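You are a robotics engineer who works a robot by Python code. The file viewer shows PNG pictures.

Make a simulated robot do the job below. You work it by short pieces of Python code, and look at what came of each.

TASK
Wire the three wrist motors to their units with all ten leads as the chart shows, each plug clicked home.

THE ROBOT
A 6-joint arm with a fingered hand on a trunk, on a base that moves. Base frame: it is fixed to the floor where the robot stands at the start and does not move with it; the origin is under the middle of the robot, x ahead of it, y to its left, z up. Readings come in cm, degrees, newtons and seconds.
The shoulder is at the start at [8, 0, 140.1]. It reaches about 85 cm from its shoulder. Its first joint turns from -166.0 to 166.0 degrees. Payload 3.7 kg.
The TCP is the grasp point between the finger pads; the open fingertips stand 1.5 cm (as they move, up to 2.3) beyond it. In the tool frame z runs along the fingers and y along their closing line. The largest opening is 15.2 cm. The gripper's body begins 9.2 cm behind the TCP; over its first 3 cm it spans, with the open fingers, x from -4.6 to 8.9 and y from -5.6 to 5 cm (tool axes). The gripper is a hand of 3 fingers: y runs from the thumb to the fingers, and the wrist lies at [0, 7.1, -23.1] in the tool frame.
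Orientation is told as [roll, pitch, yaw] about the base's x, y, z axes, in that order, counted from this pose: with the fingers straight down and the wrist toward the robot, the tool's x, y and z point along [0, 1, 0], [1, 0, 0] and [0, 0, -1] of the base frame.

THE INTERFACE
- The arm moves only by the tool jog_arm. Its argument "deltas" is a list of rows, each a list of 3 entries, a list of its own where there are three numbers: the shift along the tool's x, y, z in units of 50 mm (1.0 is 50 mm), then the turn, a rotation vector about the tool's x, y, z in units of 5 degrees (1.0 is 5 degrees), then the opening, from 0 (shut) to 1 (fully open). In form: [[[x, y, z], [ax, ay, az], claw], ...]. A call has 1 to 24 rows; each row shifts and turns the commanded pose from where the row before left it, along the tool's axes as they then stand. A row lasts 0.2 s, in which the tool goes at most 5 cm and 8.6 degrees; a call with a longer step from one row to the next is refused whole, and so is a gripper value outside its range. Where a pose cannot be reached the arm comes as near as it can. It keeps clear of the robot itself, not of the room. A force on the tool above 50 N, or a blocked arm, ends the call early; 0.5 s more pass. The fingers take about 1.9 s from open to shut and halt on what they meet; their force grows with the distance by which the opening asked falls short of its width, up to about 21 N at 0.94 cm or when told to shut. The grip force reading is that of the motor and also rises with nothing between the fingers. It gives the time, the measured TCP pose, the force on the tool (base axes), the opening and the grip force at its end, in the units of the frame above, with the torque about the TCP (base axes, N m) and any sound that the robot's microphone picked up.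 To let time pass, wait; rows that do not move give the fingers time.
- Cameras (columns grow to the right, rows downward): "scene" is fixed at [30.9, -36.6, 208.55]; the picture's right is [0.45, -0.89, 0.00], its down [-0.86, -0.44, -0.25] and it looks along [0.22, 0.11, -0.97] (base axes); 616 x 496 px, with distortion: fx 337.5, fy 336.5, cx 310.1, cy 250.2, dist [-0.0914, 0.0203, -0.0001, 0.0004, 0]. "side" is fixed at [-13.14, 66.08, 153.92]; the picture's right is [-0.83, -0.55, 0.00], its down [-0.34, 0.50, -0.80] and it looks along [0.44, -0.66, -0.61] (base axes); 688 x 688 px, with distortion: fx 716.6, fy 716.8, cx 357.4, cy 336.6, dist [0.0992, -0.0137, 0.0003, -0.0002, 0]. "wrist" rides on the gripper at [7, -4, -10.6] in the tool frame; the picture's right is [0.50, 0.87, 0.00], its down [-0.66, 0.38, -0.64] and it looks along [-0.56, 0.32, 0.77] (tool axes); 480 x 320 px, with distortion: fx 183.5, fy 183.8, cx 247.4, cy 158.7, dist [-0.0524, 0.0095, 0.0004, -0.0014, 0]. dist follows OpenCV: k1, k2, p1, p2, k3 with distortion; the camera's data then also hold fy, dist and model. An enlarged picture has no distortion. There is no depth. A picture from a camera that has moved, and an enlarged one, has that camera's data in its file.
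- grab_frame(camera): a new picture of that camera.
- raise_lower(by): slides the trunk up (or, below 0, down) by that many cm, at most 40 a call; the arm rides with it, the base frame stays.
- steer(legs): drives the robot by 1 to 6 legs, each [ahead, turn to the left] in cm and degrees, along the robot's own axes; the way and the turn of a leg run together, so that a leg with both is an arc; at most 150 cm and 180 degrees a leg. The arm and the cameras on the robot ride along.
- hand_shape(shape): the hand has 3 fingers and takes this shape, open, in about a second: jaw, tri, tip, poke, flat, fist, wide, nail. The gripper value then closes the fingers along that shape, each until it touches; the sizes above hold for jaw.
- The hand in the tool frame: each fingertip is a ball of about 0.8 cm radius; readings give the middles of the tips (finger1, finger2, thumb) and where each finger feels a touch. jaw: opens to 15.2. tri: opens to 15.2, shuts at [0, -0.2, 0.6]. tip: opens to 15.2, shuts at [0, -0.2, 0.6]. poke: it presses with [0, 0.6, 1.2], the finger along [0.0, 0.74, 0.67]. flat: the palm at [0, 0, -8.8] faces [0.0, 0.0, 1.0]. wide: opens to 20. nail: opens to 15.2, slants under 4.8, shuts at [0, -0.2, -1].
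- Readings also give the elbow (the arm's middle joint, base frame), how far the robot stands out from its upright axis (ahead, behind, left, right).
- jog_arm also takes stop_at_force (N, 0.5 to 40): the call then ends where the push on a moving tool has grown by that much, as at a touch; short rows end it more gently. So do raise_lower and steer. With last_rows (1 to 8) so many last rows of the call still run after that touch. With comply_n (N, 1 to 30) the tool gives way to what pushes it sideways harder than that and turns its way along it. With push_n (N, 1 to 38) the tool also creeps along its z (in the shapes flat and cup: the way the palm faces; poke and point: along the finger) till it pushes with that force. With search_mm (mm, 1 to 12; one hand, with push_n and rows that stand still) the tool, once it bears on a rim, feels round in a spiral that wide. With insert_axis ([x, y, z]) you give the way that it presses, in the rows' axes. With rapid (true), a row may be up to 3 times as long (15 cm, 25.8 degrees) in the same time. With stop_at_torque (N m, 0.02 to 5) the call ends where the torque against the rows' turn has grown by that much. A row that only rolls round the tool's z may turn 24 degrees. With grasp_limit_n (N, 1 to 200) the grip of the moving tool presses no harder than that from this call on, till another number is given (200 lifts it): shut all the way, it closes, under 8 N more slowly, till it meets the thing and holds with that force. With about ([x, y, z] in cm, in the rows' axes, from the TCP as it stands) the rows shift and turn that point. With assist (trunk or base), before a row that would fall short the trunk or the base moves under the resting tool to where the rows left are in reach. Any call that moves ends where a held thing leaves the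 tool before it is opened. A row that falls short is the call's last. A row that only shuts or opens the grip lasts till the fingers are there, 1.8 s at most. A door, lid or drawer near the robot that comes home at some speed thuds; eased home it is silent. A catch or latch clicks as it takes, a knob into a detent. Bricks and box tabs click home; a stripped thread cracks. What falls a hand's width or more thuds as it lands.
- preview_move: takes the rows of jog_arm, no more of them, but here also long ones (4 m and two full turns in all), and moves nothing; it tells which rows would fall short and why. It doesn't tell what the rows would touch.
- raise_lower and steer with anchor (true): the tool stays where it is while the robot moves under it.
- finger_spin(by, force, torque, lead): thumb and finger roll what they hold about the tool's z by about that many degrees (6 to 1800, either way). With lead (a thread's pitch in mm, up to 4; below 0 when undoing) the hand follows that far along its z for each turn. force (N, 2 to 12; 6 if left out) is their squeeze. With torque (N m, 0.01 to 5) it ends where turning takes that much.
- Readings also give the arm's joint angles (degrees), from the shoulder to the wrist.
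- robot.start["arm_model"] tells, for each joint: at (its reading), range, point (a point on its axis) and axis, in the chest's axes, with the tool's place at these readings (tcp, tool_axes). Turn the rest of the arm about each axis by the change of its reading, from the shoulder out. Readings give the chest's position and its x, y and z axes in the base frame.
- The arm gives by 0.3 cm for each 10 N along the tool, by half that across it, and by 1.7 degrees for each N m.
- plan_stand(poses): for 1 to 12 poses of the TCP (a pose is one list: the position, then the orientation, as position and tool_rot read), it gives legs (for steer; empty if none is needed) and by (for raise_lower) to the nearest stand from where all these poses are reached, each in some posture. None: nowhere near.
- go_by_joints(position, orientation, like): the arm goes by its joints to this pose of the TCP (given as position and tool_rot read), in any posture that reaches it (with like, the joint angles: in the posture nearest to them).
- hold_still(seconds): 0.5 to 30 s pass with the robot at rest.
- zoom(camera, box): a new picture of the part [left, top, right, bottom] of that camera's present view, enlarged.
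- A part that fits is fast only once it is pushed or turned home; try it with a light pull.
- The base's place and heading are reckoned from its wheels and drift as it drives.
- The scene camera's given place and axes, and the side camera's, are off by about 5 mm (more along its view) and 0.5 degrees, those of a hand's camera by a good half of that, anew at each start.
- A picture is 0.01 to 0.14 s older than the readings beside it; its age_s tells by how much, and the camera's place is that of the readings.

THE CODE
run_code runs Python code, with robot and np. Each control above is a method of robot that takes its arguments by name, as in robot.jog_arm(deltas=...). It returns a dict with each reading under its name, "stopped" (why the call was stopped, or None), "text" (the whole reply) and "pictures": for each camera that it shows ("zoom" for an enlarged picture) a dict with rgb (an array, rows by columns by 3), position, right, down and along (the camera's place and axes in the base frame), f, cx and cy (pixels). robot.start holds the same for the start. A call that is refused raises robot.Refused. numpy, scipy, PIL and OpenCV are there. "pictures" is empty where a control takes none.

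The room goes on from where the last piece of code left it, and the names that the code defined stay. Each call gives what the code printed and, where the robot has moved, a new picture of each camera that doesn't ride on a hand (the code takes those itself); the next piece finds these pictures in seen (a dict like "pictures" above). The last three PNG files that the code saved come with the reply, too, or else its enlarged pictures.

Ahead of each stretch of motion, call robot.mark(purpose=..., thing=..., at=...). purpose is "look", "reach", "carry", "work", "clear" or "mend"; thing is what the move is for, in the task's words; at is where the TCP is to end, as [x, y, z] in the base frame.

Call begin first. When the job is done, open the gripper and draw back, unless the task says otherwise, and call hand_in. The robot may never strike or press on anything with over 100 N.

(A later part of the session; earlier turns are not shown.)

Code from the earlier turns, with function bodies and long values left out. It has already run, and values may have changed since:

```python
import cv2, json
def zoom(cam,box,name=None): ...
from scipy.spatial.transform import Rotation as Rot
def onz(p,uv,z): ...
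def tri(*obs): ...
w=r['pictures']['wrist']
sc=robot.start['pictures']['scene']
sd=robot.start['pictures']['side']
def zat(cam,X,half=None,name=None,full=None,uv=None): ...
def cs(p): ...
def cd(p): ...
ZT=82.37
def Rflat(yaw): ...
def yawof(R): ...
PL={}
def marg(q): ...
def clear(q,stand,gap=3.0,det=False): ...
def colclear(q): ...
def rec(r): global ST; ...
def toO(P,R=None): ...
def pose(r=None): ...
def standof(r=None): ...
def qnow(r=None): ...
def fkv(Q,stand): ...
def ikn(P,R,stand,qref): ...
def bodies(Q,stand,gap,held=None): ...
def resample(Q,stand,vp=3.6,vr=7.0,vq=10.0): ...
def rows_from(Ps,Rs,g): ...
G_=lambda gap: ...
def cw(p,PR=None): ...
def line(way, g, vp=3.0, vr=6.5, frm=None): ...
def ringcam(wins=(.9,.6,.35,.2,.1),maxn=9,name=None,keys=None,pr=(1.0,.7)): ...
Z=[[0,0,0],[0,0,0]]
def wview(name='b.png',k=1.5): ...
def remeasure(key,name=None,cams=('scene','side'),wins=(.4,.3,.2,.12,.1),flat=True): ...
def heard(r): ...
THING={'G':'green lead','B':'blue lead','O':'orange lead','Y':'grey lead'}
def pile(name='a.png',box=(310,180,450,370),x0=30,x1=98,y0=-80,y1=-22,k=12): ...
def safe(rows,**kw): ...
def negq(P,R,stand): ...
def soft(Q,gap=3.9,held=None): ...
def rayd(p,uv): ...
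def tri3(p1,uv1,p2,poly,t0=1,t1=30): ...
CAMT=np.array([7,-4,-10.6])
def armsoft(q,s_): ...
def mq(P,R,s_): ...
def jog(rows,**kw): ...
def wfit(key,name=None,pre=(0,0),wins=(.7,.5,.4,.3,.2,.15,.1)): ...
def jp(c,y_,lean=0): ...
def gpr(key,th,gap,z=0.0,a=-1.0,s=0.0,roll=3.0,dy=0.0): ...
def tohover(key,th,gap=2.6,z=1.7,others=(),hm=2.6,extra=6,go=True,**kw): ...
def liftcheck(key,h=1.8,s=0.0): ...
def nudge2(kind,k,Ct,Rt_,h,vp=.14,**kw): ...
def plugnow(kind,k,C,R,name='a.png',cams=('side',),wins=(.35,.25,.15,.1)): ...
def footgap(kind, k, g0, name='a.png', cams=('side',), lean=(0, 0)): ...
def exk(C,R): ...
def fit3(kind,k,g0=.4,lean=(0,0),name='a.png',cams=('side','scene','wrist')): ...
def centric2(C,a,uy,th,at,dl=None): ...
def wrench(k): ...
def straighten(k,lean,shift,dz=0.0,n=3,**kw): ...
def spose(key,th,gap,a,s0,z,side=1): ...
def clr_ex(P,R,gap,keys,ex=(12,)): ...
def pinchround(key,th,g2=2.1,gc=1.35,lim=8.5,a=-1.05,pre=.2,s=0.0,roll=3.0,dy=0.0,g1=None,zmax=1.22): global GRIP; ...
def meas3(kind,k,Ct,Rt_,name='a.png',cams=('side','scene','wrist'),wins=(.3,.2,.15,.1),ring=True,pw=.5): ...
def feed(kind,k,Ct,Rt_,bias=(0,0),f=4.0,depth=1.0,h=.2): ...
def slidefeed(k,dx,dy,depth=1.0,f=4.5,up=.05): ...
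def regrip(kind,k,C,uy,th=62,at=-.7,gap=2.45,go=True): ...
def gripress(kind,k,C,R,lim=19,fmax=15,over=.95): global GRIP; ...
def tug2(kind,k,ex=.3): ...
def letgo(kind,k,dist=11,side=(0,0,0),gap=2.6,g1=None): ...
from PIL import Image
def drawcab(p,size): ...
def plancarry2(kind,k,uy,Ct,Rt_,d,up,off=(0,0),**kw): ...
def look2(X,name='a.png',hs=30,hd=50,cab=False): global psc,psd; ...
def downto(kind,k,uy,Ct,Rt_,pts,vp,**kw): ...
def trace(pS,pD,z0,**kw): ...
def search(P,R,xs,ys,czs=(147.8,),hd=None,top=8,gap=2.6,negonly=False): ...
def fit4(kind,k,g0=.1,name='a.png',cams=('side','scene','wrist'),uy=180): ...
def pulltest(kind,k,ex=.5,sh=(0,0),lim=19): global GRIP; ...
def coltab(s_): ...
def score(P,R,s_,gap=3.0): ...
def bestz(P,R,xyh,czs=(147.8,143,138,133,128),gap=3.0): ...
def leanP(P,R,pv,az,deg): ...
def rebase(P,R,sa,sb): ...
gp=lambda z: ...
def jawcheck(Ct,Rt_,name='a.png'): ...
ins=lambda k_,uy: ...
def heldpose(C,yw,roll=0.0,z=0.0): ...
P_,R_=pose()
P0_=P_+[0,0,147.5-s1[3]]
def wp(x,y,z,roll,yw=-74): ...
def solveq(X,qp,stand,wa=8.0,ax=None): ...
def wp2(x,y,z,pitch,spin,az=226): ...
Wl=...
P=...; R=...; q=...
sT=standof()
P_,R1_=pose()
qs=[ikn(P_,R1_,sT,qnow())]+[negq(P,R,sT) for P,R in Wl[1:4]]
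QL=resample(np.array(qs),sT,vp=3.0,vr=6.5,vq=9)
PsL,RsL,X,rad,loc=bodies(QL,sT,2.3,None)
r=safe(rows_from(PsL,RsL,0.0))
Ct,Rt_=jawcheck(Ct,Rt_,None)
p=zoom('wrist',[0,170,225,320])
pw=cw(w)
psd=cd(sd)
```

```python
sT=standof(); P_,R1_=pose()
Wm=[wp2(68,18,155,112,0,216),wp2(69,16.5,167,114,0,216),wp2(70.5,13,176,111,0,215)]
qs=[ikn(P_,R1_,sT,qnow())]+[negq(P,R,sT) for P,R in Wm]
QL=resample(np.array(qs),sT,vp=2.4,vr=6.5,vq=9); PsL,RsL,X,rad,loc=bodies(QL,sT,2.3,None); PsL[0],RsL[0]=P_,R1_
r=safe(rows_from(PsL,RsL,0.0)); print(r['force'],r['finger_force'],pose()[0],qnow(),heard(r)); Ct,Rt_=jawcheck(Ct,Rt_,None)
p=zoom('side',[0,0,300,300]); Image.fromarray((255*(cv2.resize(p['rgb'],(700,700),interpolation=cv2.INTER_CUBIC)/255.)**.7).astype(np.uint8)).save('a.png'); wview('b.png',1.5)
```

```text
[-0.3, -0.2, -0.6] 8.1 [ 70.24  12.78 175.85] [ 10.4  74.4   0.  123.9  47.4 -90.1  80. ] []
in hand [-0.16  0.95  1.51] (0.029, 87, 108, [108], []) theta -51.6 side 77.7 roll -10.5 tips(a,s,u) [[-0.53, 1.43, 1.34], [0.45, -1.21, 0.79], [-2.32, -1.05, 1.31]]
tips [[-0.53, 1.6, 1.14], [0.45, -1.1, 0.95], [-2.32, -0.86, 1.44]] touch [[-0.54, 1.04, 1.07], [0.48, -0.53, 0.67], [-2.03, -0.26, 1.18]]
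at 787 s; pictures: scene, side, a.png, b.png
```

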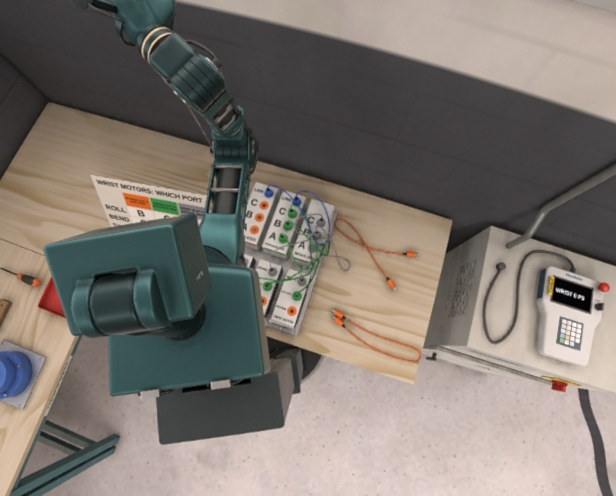

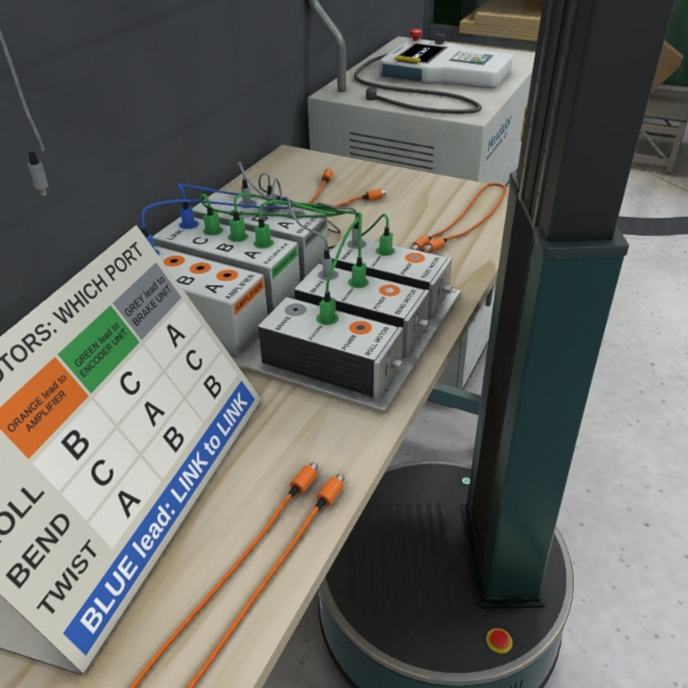

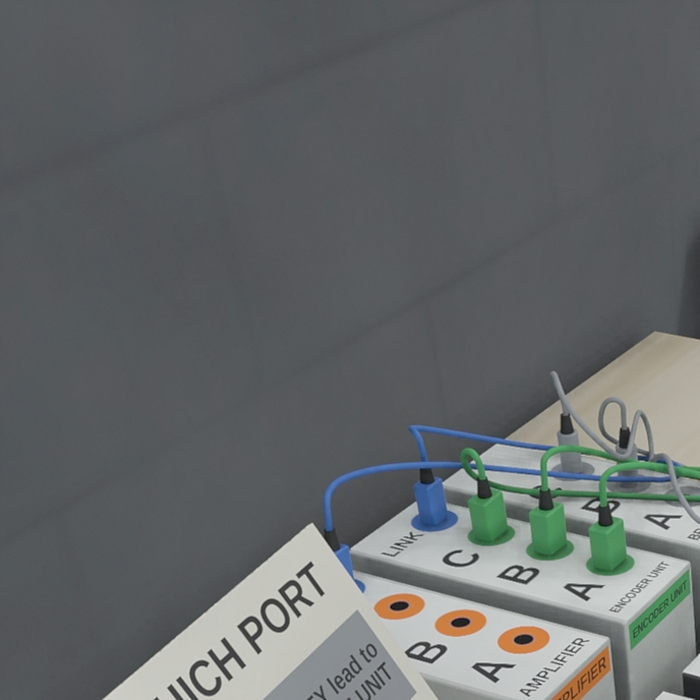

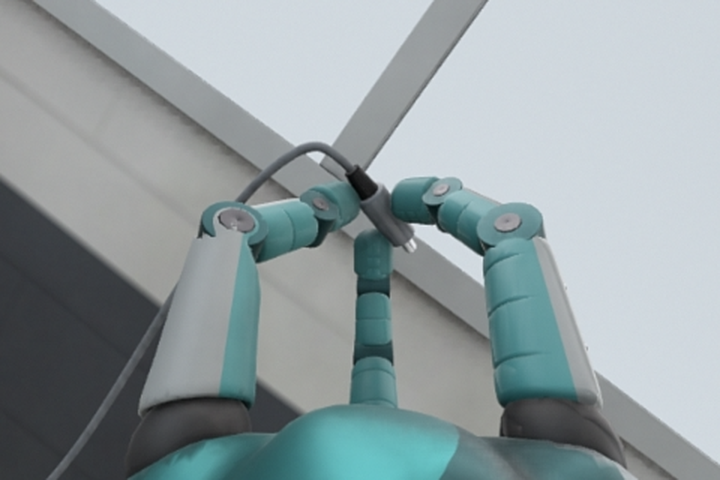

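```python
Ct=np.array([.45,.51,.57]); a=np.array([-.45,.89,-.03]); a/=np.linalg.norm(a); u=np.array([0,0,-1.])+a*a[2]; u/=np.linalg.norm(u); Rt_=np.array([a,np.cross(u,a),u]).T
psd=cd(sd); o,v=rayd(psd,(44,195))
for t in (88,92,96,100): print(t,(o+v*t).round(1))
ims=[robot.grab_frame(camera='side')['pictures']['side']['rgb'][:300,:200] for _ in range(5)]
Image.fromarray((255*(np.hstack(ims)/255.)**.7).astype(np.uint8)).save('a.png'); print(ST['fingertips'],ST['touch'])
```

```text
88 [ 55.3  24.3 117.9]
92 [ 58.4  22.4 116.3]
96 [ 61.6  20.5 114.6]
100 [ 64.7  18.6 113. ]
[[1.59, 0.9, 0.47], [-1.28, 0.8, 0.5], [0.0, -1.71, 0.48]] [[1.07, 0.69, 0.54], [-0.79, 1.09, 0.77], [0.44, -1.18, 0.68]]
at 790 s; pictures: a.png
```

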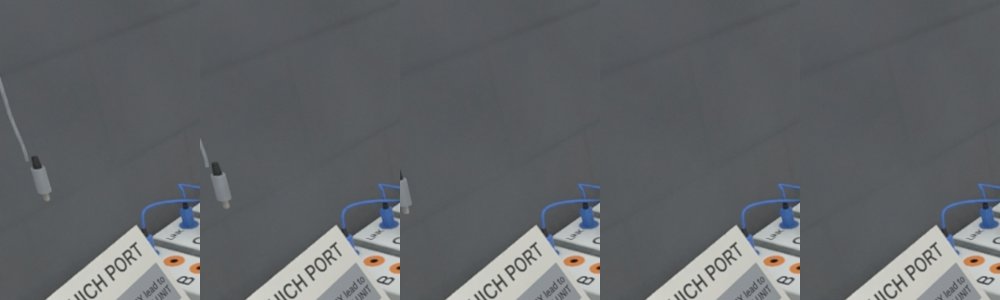

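```python
sT=standof(); P_,R1_=pose(); q0_=ikn(P_,R1_,sT,qnow())
def rotz(R,d): return Rot.from_rotvec([0,0,np.radians(d)]).as_matrix()@R
Wm=[(np.array([74,-4,175.5]),rotz(R1_,-20)),(np.array([74.5,-25,174.5]),rotz(R1_,-46)),(np.array([70.5,-46,173.]),rotz(R1_,-72))]
qs=[q0_]+[negq(P,R,sT) for P,R in Wm]; print(np.round(qs))
QL=resample(np.array(qs),sT,vp=2.85,vr=6.5,vq=9); PsL,RsL,X,rad,loc=bodies(QL,sT,2.3,None); PsL[0],RsL[0]=P_,R1_; print(len(QL),[np.round(clear(q,sT,2.3)).tolist() for q in QL[::5]])
r=safe(rows_from(PsL,RsL,0.0)); print(r['force'],r['finger_force'],pose()[0],qnow(),heard(r))
r=rec(robot.steer(legs=[[-21,0]])); print(r['stopped'],standof(),pose()[0],r['finger_force'],r['touch'],heard(r))
ims=[robot.grab_frame(camera='side')['pictures']['side']['rgb'][:260,250:520] for _ in range(4)]
Image.fromarray((255*(np.hstack(ims)/255.)**.8).astype(np.uint8)).save('a.png')
```

```text
[[ 10.  74.   0. 124.  47. -90.  80.]
 [ 33.  76.   0. 133.  50. -96.  88.]
 [ 61.  75.   0. 135.  52. -96.  90.]
 [ 84.  70.   0. 129.  49. -90.  81.]]
24 [[22.0, 13.0], [20.0, 13.0], [21.0, 13.0], [26.0, 15.0], [32.0, 19.0]]
[-0.2, 0.0, -0.7] 8.2 [ 70.75 -45.99 172.96] [ 83.3  69.7   0.  129.1  48.4 -90.4  80.9] []
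None (np.float64(6.893778893608734), np.float64(-34.786114395081455), 36.141105484429374, np.float64(147.41641498325993)) [ 53.63 -58.26 172.94] 8.3 [[1.0, 0.6, 0.72], [-0.79, 1.02, 0.72], [0.4, -1.31, 0.66]] []
at 800 s; pictures: scene, side, a.png
```

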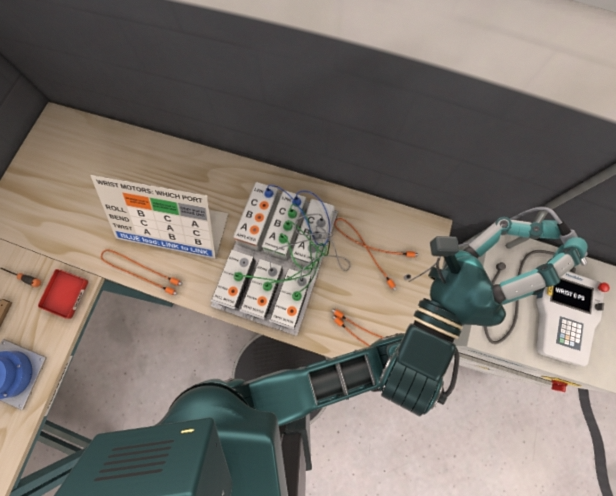

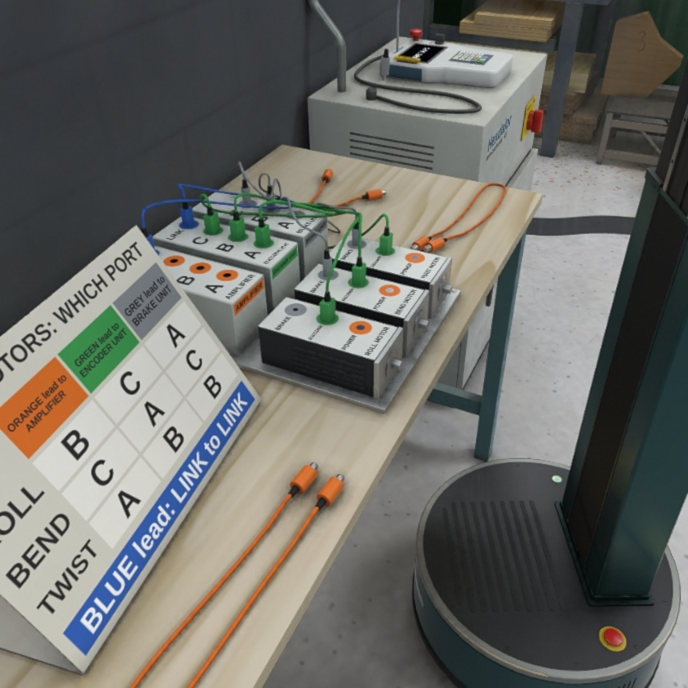

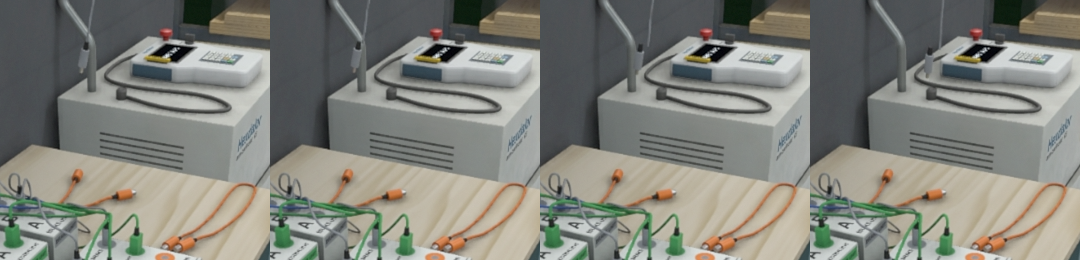

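```python
sT=standof(); Pn,Rn=pose(); qn=ikn(Pn,Rn,sT,qnow())
def ori(pitch,yw,az):
    R=Rflat(yw)@Rt_.T; return Rot.from_rotvec(np.cross([0,0,1.],Rflat(az)[:,0])*np.radians(pitch)).as_matrix()@R
def dp(pts,stand,q0,qend=None,pitches=range(0,131,10),yws=range(-170,-60,15),azs=(150,175)):
    layers=[[(0,q0,None,None)]]
    for X in pts:
        cur=[]
        for pt in pitches:
            for yw in yws:
                for az in azs:
                    R=ori(pt,yw,az); q=negq(np.array(X,float),R,stand)
                    if q is None: continue
                    m=min(marg(q),6*colclear(q))
                    if m<5: continue
                    c,j=min((l[0]+np.sum((q-l[1])**2)/400,j) for j,l in enumerate(layers[-1])); cur.append((c+max(0,15-m)*.25,q,j,(pt,yw,az,round(m))))
        assert cur,X; layers.append(cur)
    j=int(np.argmin([l[0]+(0 if qend is None else np.sum((qend-l[1])**2)/400) for l in layers[-1]])); out=[]
    for L_ in layers[:0:-1]: out.append(L_[j]); j=L_[j][2]
    return [(l[1],l[3]) for l in out[::-1]]
Pl,Rl=heldpose(np.array([49.5,-55.5]),-105,14,.45); print([mq(Pl,Rl,(*sT[:3],cz)) for cz in (147.4,144,141)]); qe=negq(Pl+[0,0,5],Rl,sT); print(qe)
pts=[(53.5,-63,160),(53.5,-66,148),(53.5,-58,138.5),(54,-43,122),(50,-39,111),(48.5,-46,99)]
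sol=dp(pts,sT,qn,qe)
for X,(q,i) in zip(pts,sol): print(X,q.round(),i,np.round(clear(q,sT,2.3),1),round(armsoft(q,sT),1))
```

```text
[' 16/ 17/23', ' 12/ 17/19', '  5/ 17/18']
[  81.     27.05    0.     55.99   29.18 -106.52   30.89]
(53.5, -63, 160) [ 96.  54.   0. 127.  71. -87.  79.] (100, -140, 150, 20) [37.6 37.1] 36.0
(53.5, -66, 148) [ 98.  42.   0. 124.  73. -90.  70.] (90, -140, 150, 23) [34.2 27.9] 31.0
(53.5, -58, 138.5) [ 91.  20.   0. 137.  66. -84.  63.] (90, -140, 150, 10) [23.7 32.2] 22.2
(54, -43, 122) [ 82.   2.   0. 132.  76. -94.  60.] (70, -125, 175, 15) [21.3 29.4] 21.3
(50, -39, 111) [ 79. -11.   0. 128.  69. -92.  50.] (60, -125, 175, 19) [24.1 18. ] 22.6
(48.5, -46, 99) [  85.   -1.    0.  104.   59. -102.   47.] (40, -125, 175, 13) [21.8 13.9] 21.0
at 800 s; pictures: none, as the robot has not moved
```

```python
def runq(qs,vp=2.6,vr=6.5,g=0.0,**kw):
    sT=standof(); P_,R1_=pose(); QL=resample(np.array([ikn(P_,R1_,sT,qnow())]+list(qs)),sT,vp=vp,vr=vr,vq=9); PsL,RsL=fkv(QL,sT)[:2]; PsL[0],RsL[0]=P_,R1_
    r=safe(rows_from(PsL,RsL,g),**kw); print(len(QL),r['force'],r['finger_force'],pose()[0],qnow(),heard(r)); return r
qa=negq(np.array([52.5,-65,147.]),ori(90,-135,155),sT); qm=negq(np.array([53,-62,160.]),ori(100,-128,155),sT); print(qa,qm)
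r=runq([qm,qa],vp=1.9)
ims=[robot.grab_frame(camera='side')['pictures']['side']['rgb'][60:260,280:500] for _ in range(5)]
Image.fromarray((255*(cv2.resize(np.hstack(ims),None,fx=1.4,fy=1.4,interpolation=cv2.INTER_CUBIC)/255.)**.8).astype(np.uint8)).save('a.png')
```

```text
[100.92  40.18   0.   122.95  80.41 -91.2   67.71] [ 97.66  56.15   0.   125.23  76.82 -91.23  73.9 ]
17 [0.3, 0.3, -0.6] 7.6 [ 52.68 -65.05 147.01] [100.9  40.5   0.  122.8  80.5 -91.4  68.1] []
at 806 s; pictures: scene, side, a.png
```

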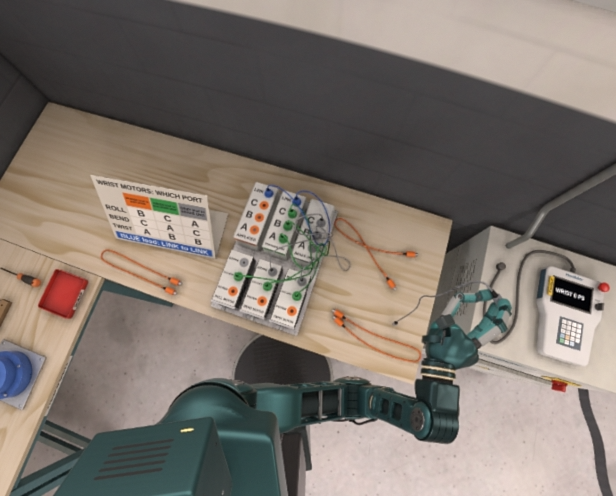

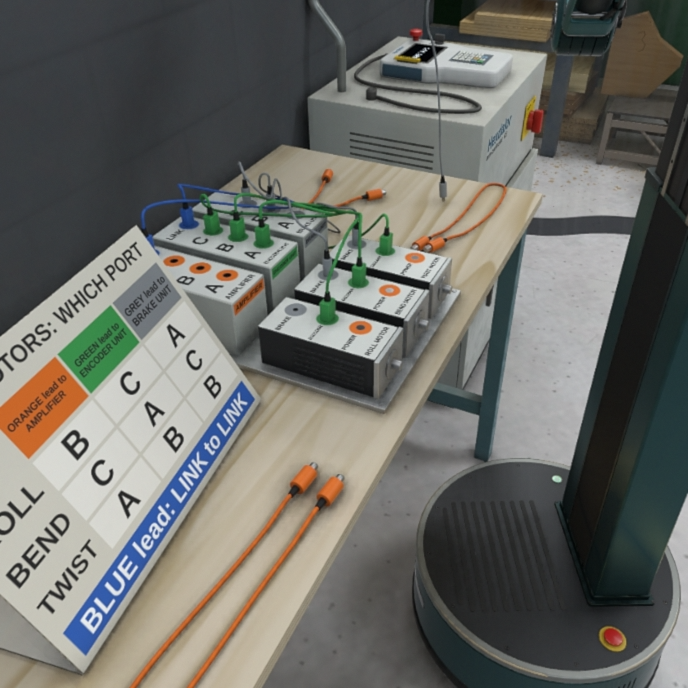

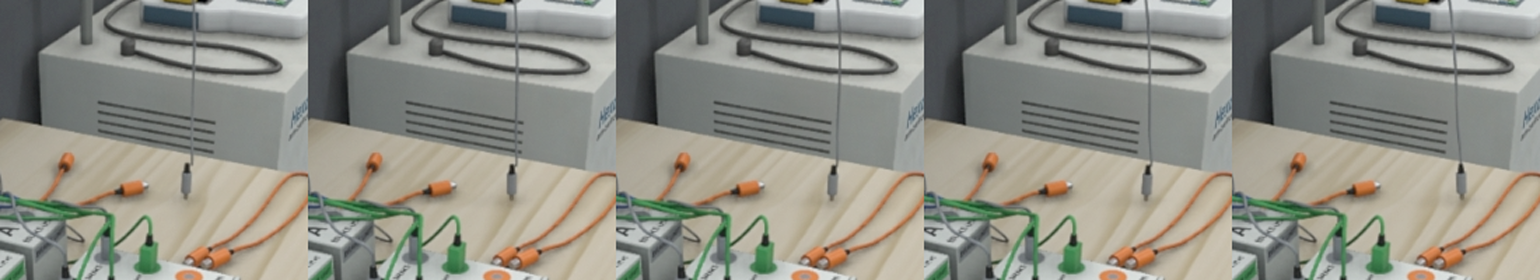

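```python
print(tri((cd(sd),(443.5,200)),(cs(sc),(393.5,325))))
for u in (412,428,444): print(onz(cd(sd),(u,203),ZT+.5).round(1))
```

```text
(array([ 49.44, -62.31,  82.88]), [0.13, 0.13])
[ 54.6 -57.4  82.9]
[ 51.7 -59.2  82.9]
[ 48.8 -61.1  82.9]
at 806 s; pictures: none, as the robot has not moved
```

```python
sT=standof(); qn=ikn(*pose(),sT,qnow())
pts=[(56,-64.5,144.5),(57.5,-57,136.5),(57.5,-44,121.5)]
qs=[negq(np.array(X,float),ori(*o),sT) for X,o in zip(pts,((88,-133,158),(84,-130,162),(64,-122,172)))]; print([None if q is None else (q.round(),round(marg(q))) for q in qs])
r=runq(qs,vp=1.7)
pile('a.png')
```

```text
[(array([ 97.,  39.,   0., 117.,  79., -90.,  63.]), 25), (array([ 90.,  26.,   0., 125.,  76., -90.,  61.]), 22), (array([ 76.,  10.,   0., 128.,  67., -97.,  65.]), 18)]
24 [0.3, -0.3, -0.4] 7.9 [ 57.5  -44.21 121.51] [ 76.   10.2   0.  127.9  66.9 -96.8  64.4] []
at 814 s; pictures: scene, side, a.png
```

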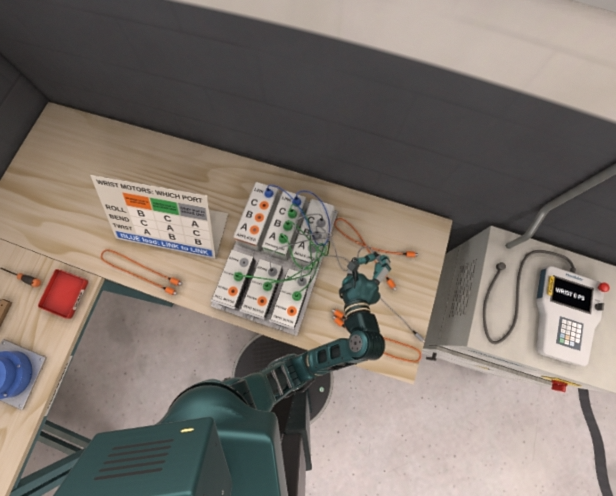

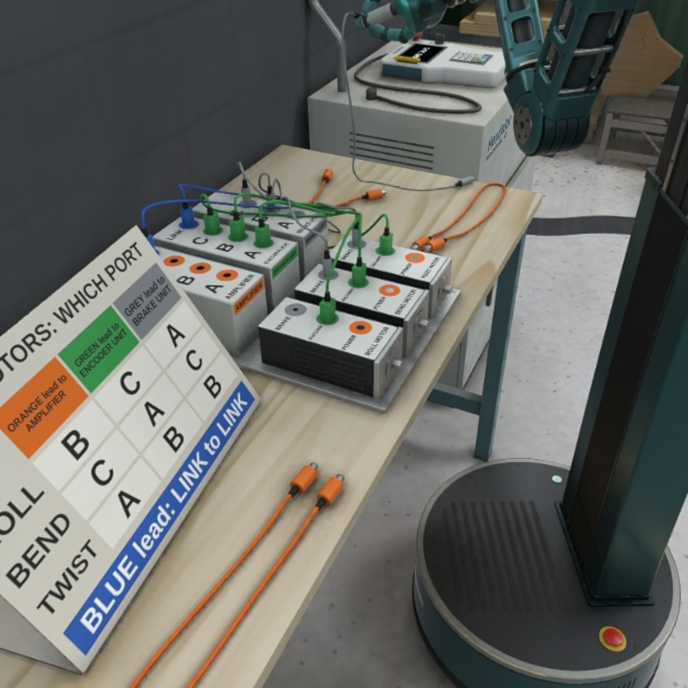

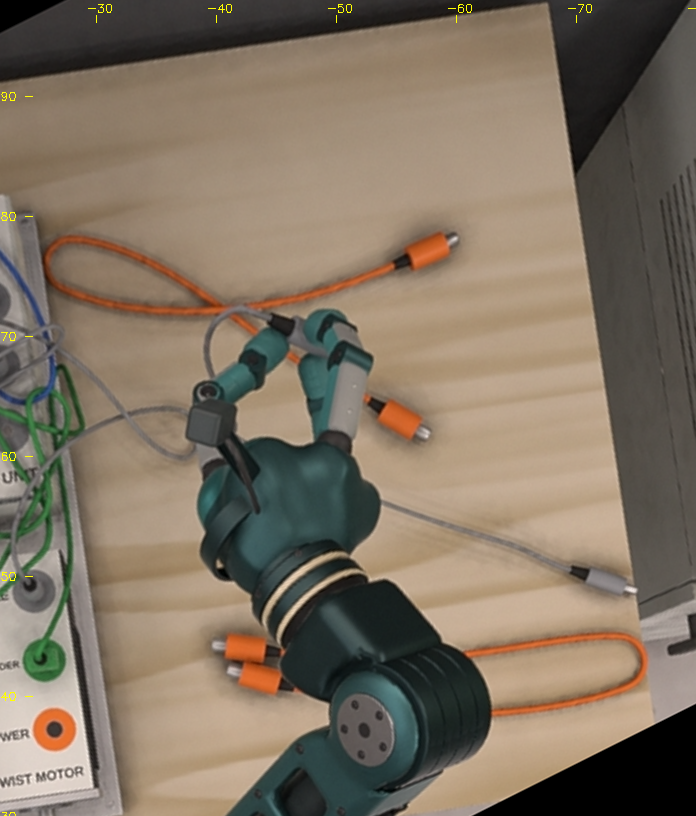

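```python
sT=standof(); qn=ikn(*pose(),sT,qnow())
pts=[(60.5,-38,123),(63,-32.5,125.5)]
qs=[negq(np.array(X,float),ori(*o),sT) for X,o in zip(pts,((64,-116,178),(66,-110,184)))]; print([None if q is None else (q.round(),round(marg(q)),round(armsoft(q,sT))) for q in qs])
r=runq(qs,vp=1.5)
pile('a.png'); p=zoom('side',[280,0,520,240]); Image.fromarray(cv2.resize(p['rgb'],(720,720))).save('b.png')
```

```text
[(array([ 66.,  13.,   0., 128.,  64., -95.,  68.]), 19, 18), (array([ 58.,  17.,   0., 127.,  63., -94.,  70.]), 20, 16)]
12 [0.0, -0.5, -0.2] 8.0 [ 63.1  -32.4  125.61] [ 57.3  16.9   0.  127.1  62.6 -93.7  70.5] []
at 817 s; pictures: scene, side, a.png, b.png
```

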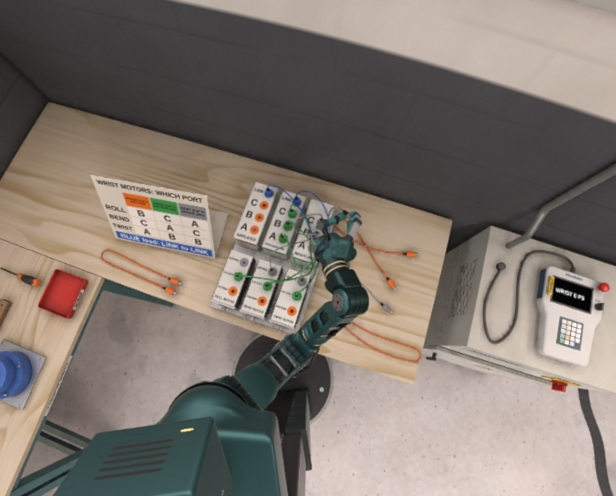

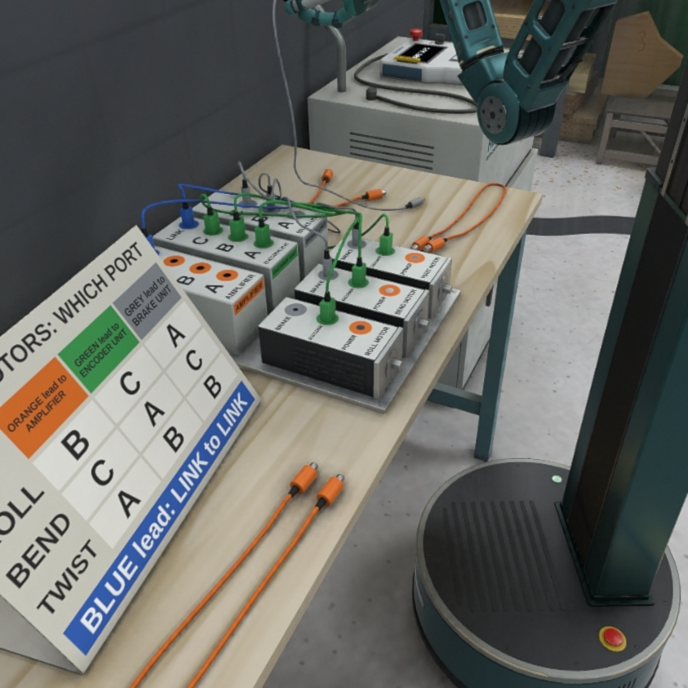

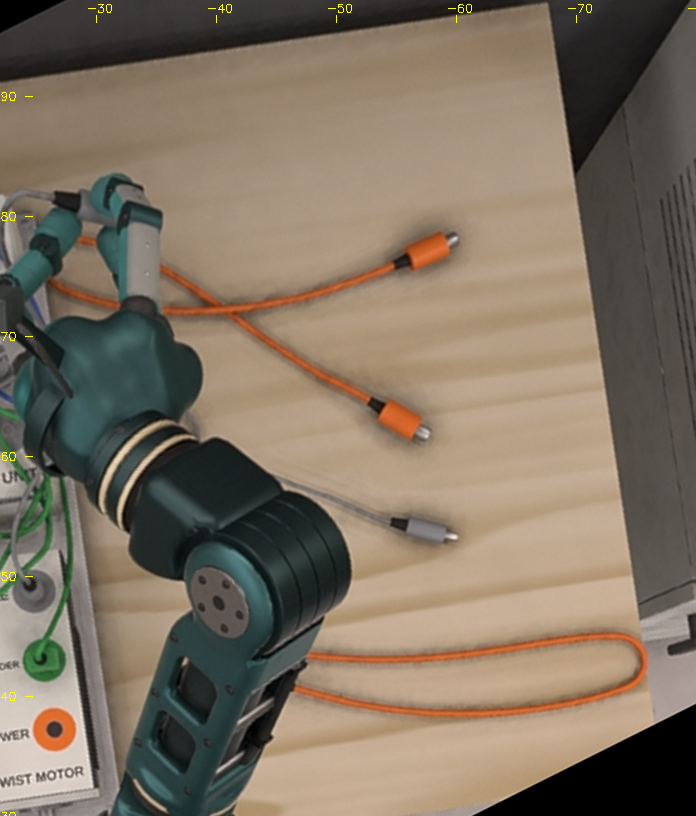

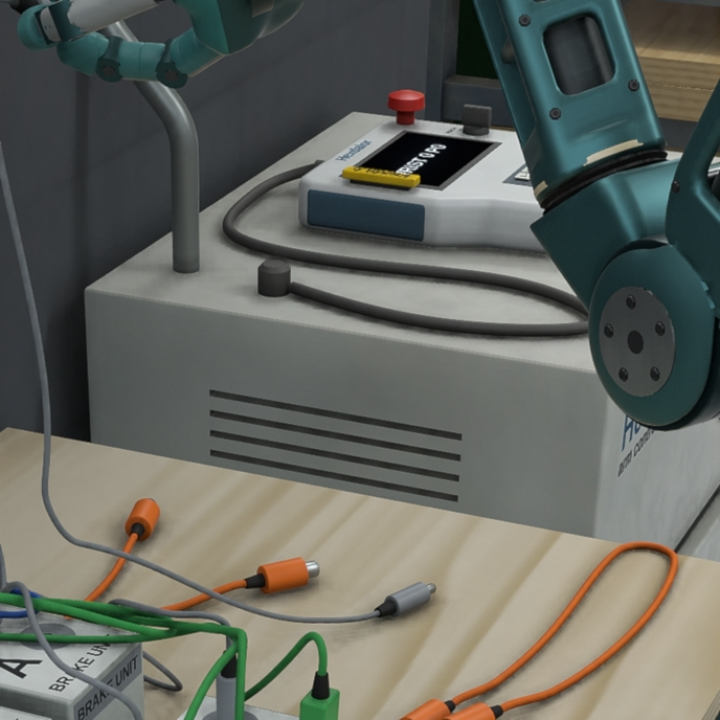

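```python
sT=standof(); qn=ikn(*pose(),sT,qnow()); Pl,Rl=heldpose(np.array([48.8,-53.5]),-108,15,.45); qe=negq(Pl+[0,0,4],Rl,sT); print(qe,[mq(Pl,Rl,(*sT[:3],cz)) for cz in (147.4,144)])
pts=[(60.5,-33,117),(55,-37,108),(50.5,-44,98)]
sol=dp(pts,sT,qn,qe,pitches=range(0,100,8),yws=range(-140,-85,10),azs=(160,180,200))
for X,(q,i) in zip(pts,sol): print(X,q.round(),i,np.round(clear(q,sT,2.3),1),round(armsoft(q,sT),1),round(soft(q[None],2.3)[0],1))
```

```text
[  80.07   21.64    0.     62.69   31.08 -104.94   34.57] [' 20/ 19/20', ' 11/ 19/18']
(60.5, -33, 117) [ 57.  10.   0. 125.  56. -96.  67.] (56, -110, 180, 19) [19.7 19.1] 17.3 12.7
(55, -37, 108) [  66.    2.    0.  119.   57. -101.   56.] (48, -110, 180, 14) [20.8 14.8] 19.0 9.4
(50.5, -44, 98) [  81.    2.    0.  100.   58. -102.   45.] (40, -120, 180, 13) [21.2 12.9] 19.6 8.8
at 817 s; pictures: none, as the robot has not moved
```

```python
r=runq([q for q,i in sol],vp=1.9)
pile('a.png'); p=zoom('side',[280,60,520,300]); Image.fromarray(cv2.resize(p['rgb'],(720,720))).save('b.png')
```

```text
20 [-0.1, -1.6, 0.4] 8.6 [ 50.45 -44.01  98.16] [  80.8    1.3    0.   100.3   58.1 -101.7   45.3] []
at 821 s; pictures: scene, side, a.png, b.png
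```

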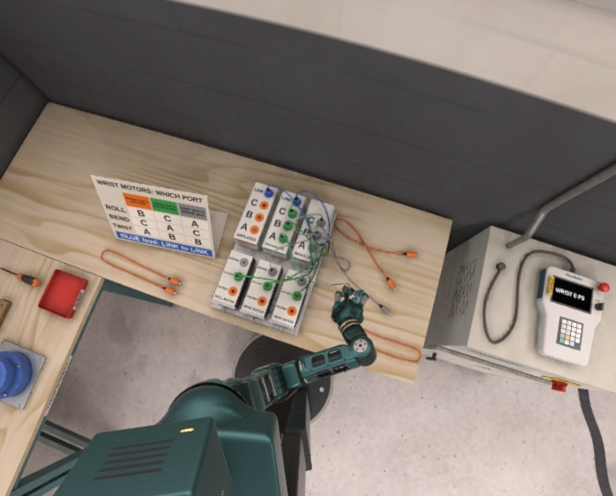

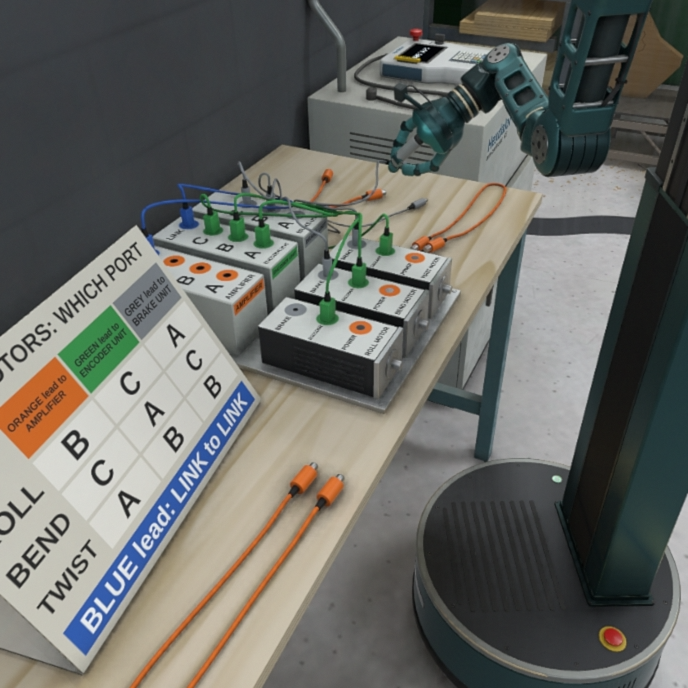

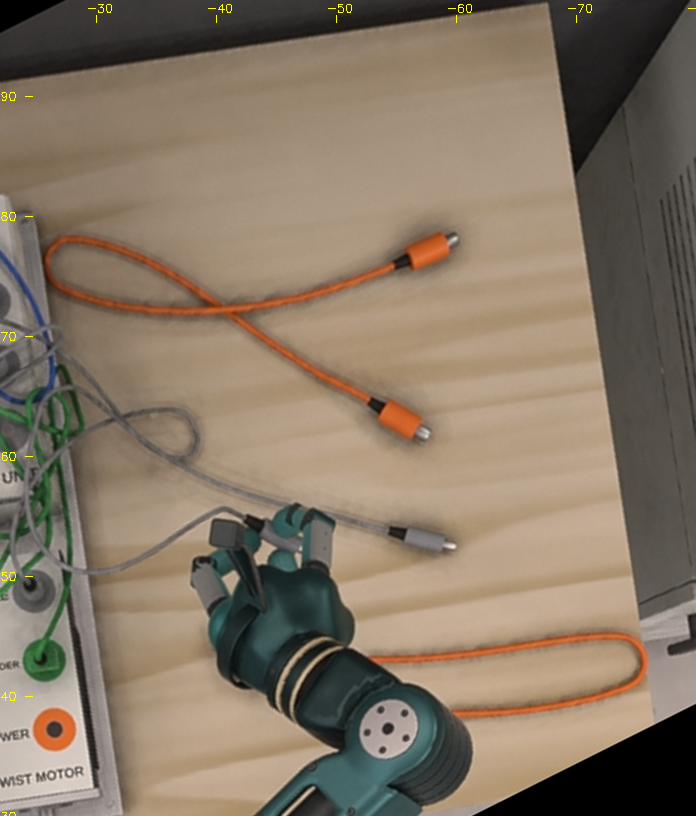

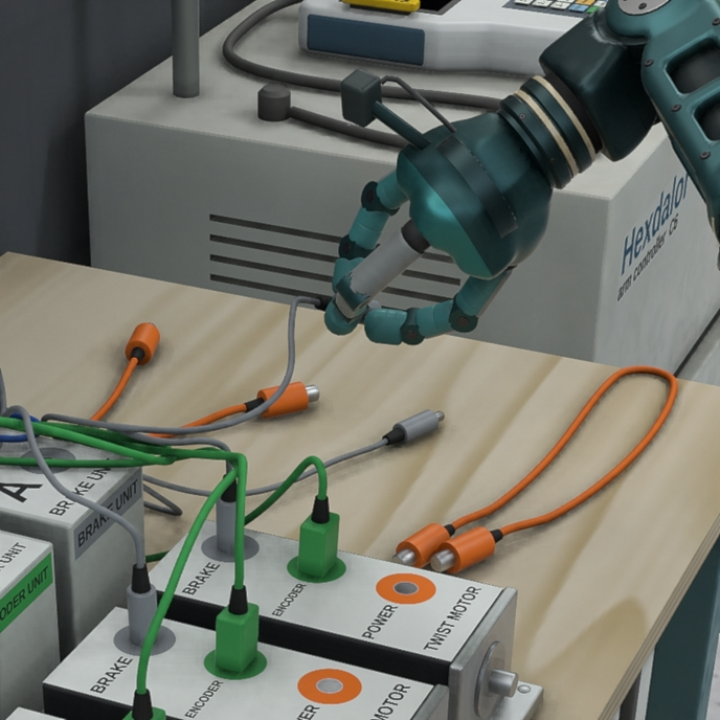

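```python
sT=standof(); Pl,Rl=heldpose(np.array([48.3,-53.0]),-106,13,1.6); print(mq(Pl,Rl,sT),mq(Pl-[0,0,1.5],Rl,sT))
Pm,Rm=heldpose(np.array([49,-50.5]),-112,24,7)
r=runq([negq(Pm,Rm,sT),negq(Pl,Rl,sT)],vp=1.8)
Pv,Rv,pc=ringcam(wins=(1.3,.9,.6,.4,.2,.1),name='b.png'); Ct,Rt_=jawcheck(Ct,Rt_,'a.png'); P_,R_=pose(); print(P_+R_@Ct,R_@Rt_[:,0],(P_+np.array(ST['fingertips'])@R_.T)[:,2]-ZT)
```

```text
15/ 20/20  19/ 19/20
12 [0.0, 0.2, -0.3] 7.9 [ 47.42 -52.49  84.95] [  79.8   24.1    0.    51.8   29.1 -100.1   29.9] []
Traceback (most recent call last):
  File "code393", line 5, in <module>
    Pv,Rv,pc=ringcam(wins=(1.3,.9,.6,.4,.2,.1),name='b.png'); Ct,Rt_=jawcheck(Ct,Rt_,'a.png'); P_,R_=pose(); print(P_+R_@Ct,R_@Rt_[:,0],(P_+np.array(ST['fingertips'])@R_.T)[:,2]-ZT)
             ~~~~~~~^^^^^^^^^^^^^^^^^^^^^^^^^^^^^^^^^^^^^^^^
  File "code35", line 28, in ringcam
    f=least_squares(rs,d); d=f.x
  File "code35", line 26, in rs
    r=np.concatenate([((pj(corr(p,z),X)-tg)*n).sum(1)/s for k,p,X,tg,n,s in data]); fs=max(.02,win*.2)
ValueError: need at least one array to concatenate
at 824 s; pictures: scene, side
```

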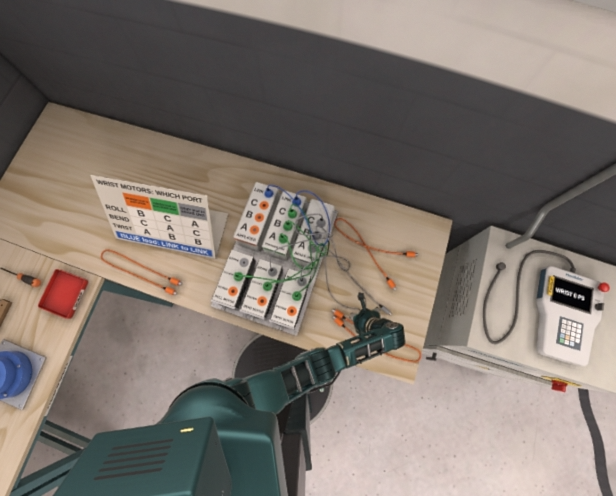

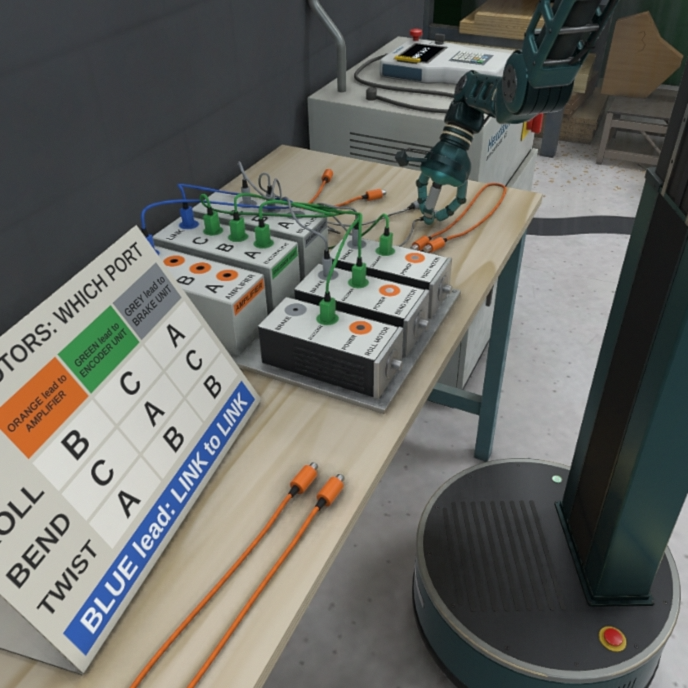

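```python
Ct,Rt_=jawcheck(Ct,Rt_,'a.png'); P_,R_=pose(); print(P_+R_@Ct,R_@Rt_[:,0],(P_+np.array(ST['fingertips'])@R_.T)[:,2]-ZT); wview('b.png',2)
look2(P_,'c.png',hs=40,hd=60)
```

```text
in hand [0.2  0.57 0.96] (0.01, 83, 92, [92], []) theta -11.0 side 88.1 roll -0.5 tips(a,s,u) [[-0.4, 1.11, 0.71], [0.88, -1.22, 0.56], [-1.73, -1.19, 0.58]]
tips [[-0.4, 1.15, 0.65], [0.88, -1.19, 0.62], [-1.73, -1.15, 0.64]] touch [[-0.46, 0.62, 0.39], [0.94, -0.73, -0.08], [-1.58, -0.53, 0.2]]
[ 47.93 -53.04  84.1 ] [-0.29 -0.96 -0.03] [2.63 2.04 2.15]
at 824 s; pictures: a.png, b.png, c.png
```

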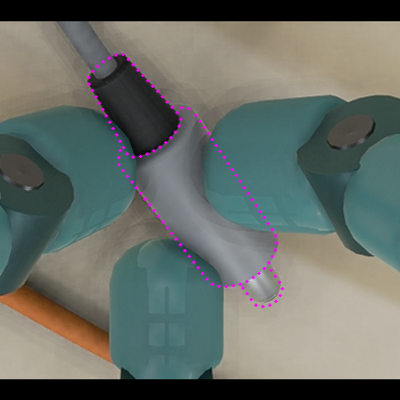

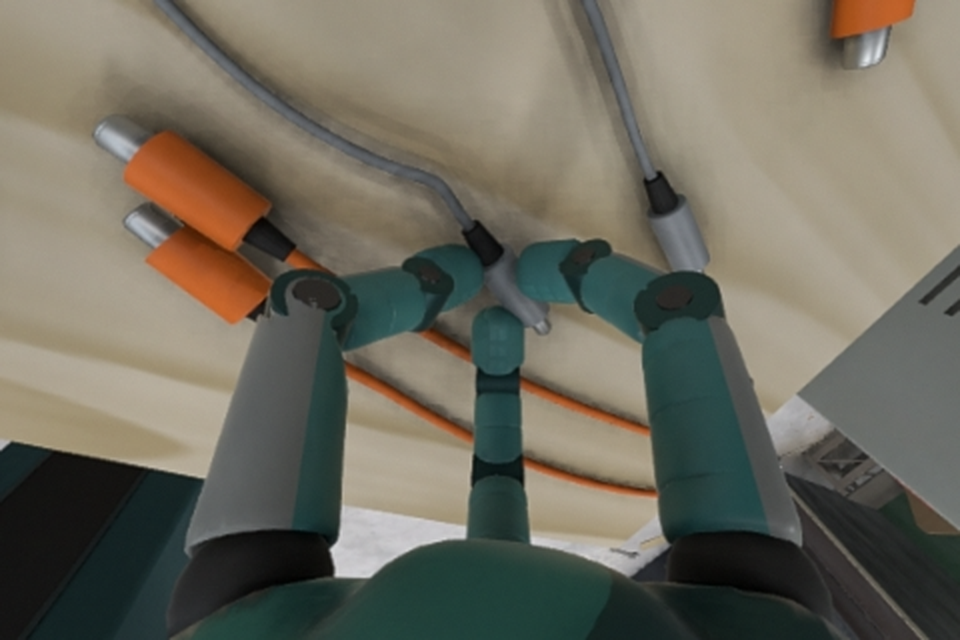

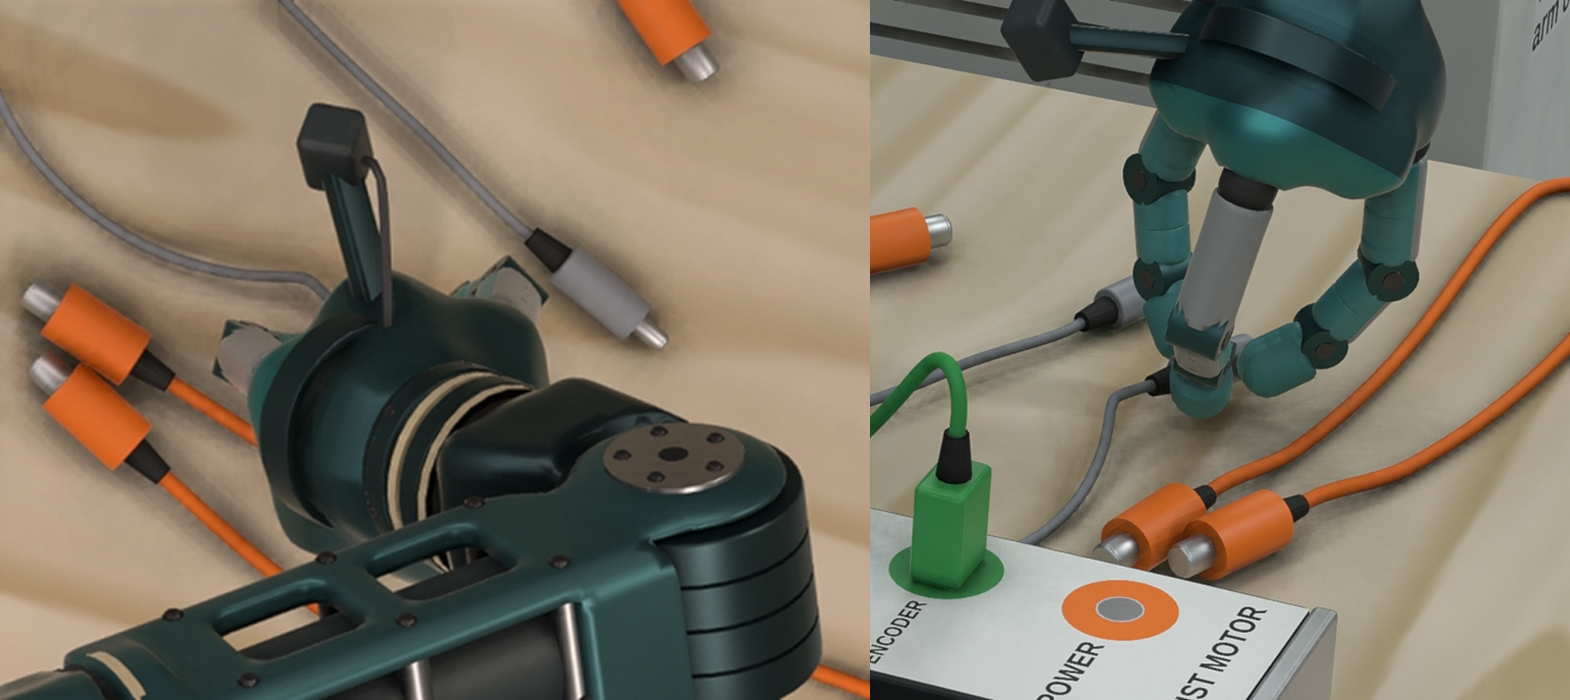

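```python
P_,R_=pose(); r=jog(line([(P_+[.6,0,-.6],R_),(P_+[.6,0,-1.6],R_)],0.0,vp=[.3,.15]),stop_at_force=2.0); print(r['force'],r.get('touch'),pose()[0])
P_,R_=pose(); Cw=P_+R_@Ct; robot.mark(purpose='clear',thing=THING['Y'],at=toO(P_+[0,0,3.2]).tolist())
r=jog([Z+[G_(3.2)]]*2+line([(P_+[0,0,3.2],R_)],G_(3.2),vp=.9)); print(r['force'],heard(r))
PL['Y3b']=('Y',np.r_[Cw[:2],ZT+.775],yawof(R_@Rt_)); wfit('Y3b','a.png',wins=(.9,.6,.4,.3,.2,.15,.1)); PL['Y3a']=('Y',np.array([53.0,-57.4,ZT+.775]),-108); wfit('Y3a','b.png',wins=(1.1,.8,.6,.4,.3,.2,.15,.1)); print(PL['Y3a'],PL['Y3b'])
C_=PL['Y3a'][1].copy(); remeasure('Y3a',None,cams=('scene',)); PL['Y3a']=('Y',C_,PL['Y3a'][2]); pile('c.png')
```

```text
STOPPED: stopped in row 7: the force on the tool changed by as much as was aske
[-0.2, -0.5, 0.4] [[0.92, 0.63, 0.68], [-0.83, 1.11, 0.84], [0.43, -1.09, 0.63]] [ 48.28 -52.45  84.05]
[0.4, 0.1, -0.2] []
Y3b moved [-0.85 -0.11  0.  ] yaw -107.1 -> -123.6 (0.03, 17, 28, [28], [])
Y3a moved [ 0.72 -0.27  0.  ] yaw -108.0 -> -102.8 (0.015, 91, 95, [95], [])
('Y', array([ 53.72, -57.67,  83.15]), -102.82271846637481) ('Y', array([ 47.94, -53.11,  83.15]), -123.55538993161903)
Y3a moved [-0.23  0.21  0.  ] yaw -102.8 -> -112.1 (0.036, 28, 46, [46], [])
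at 828 s; pictures: scene, side, a.png, b.png, c.png
```

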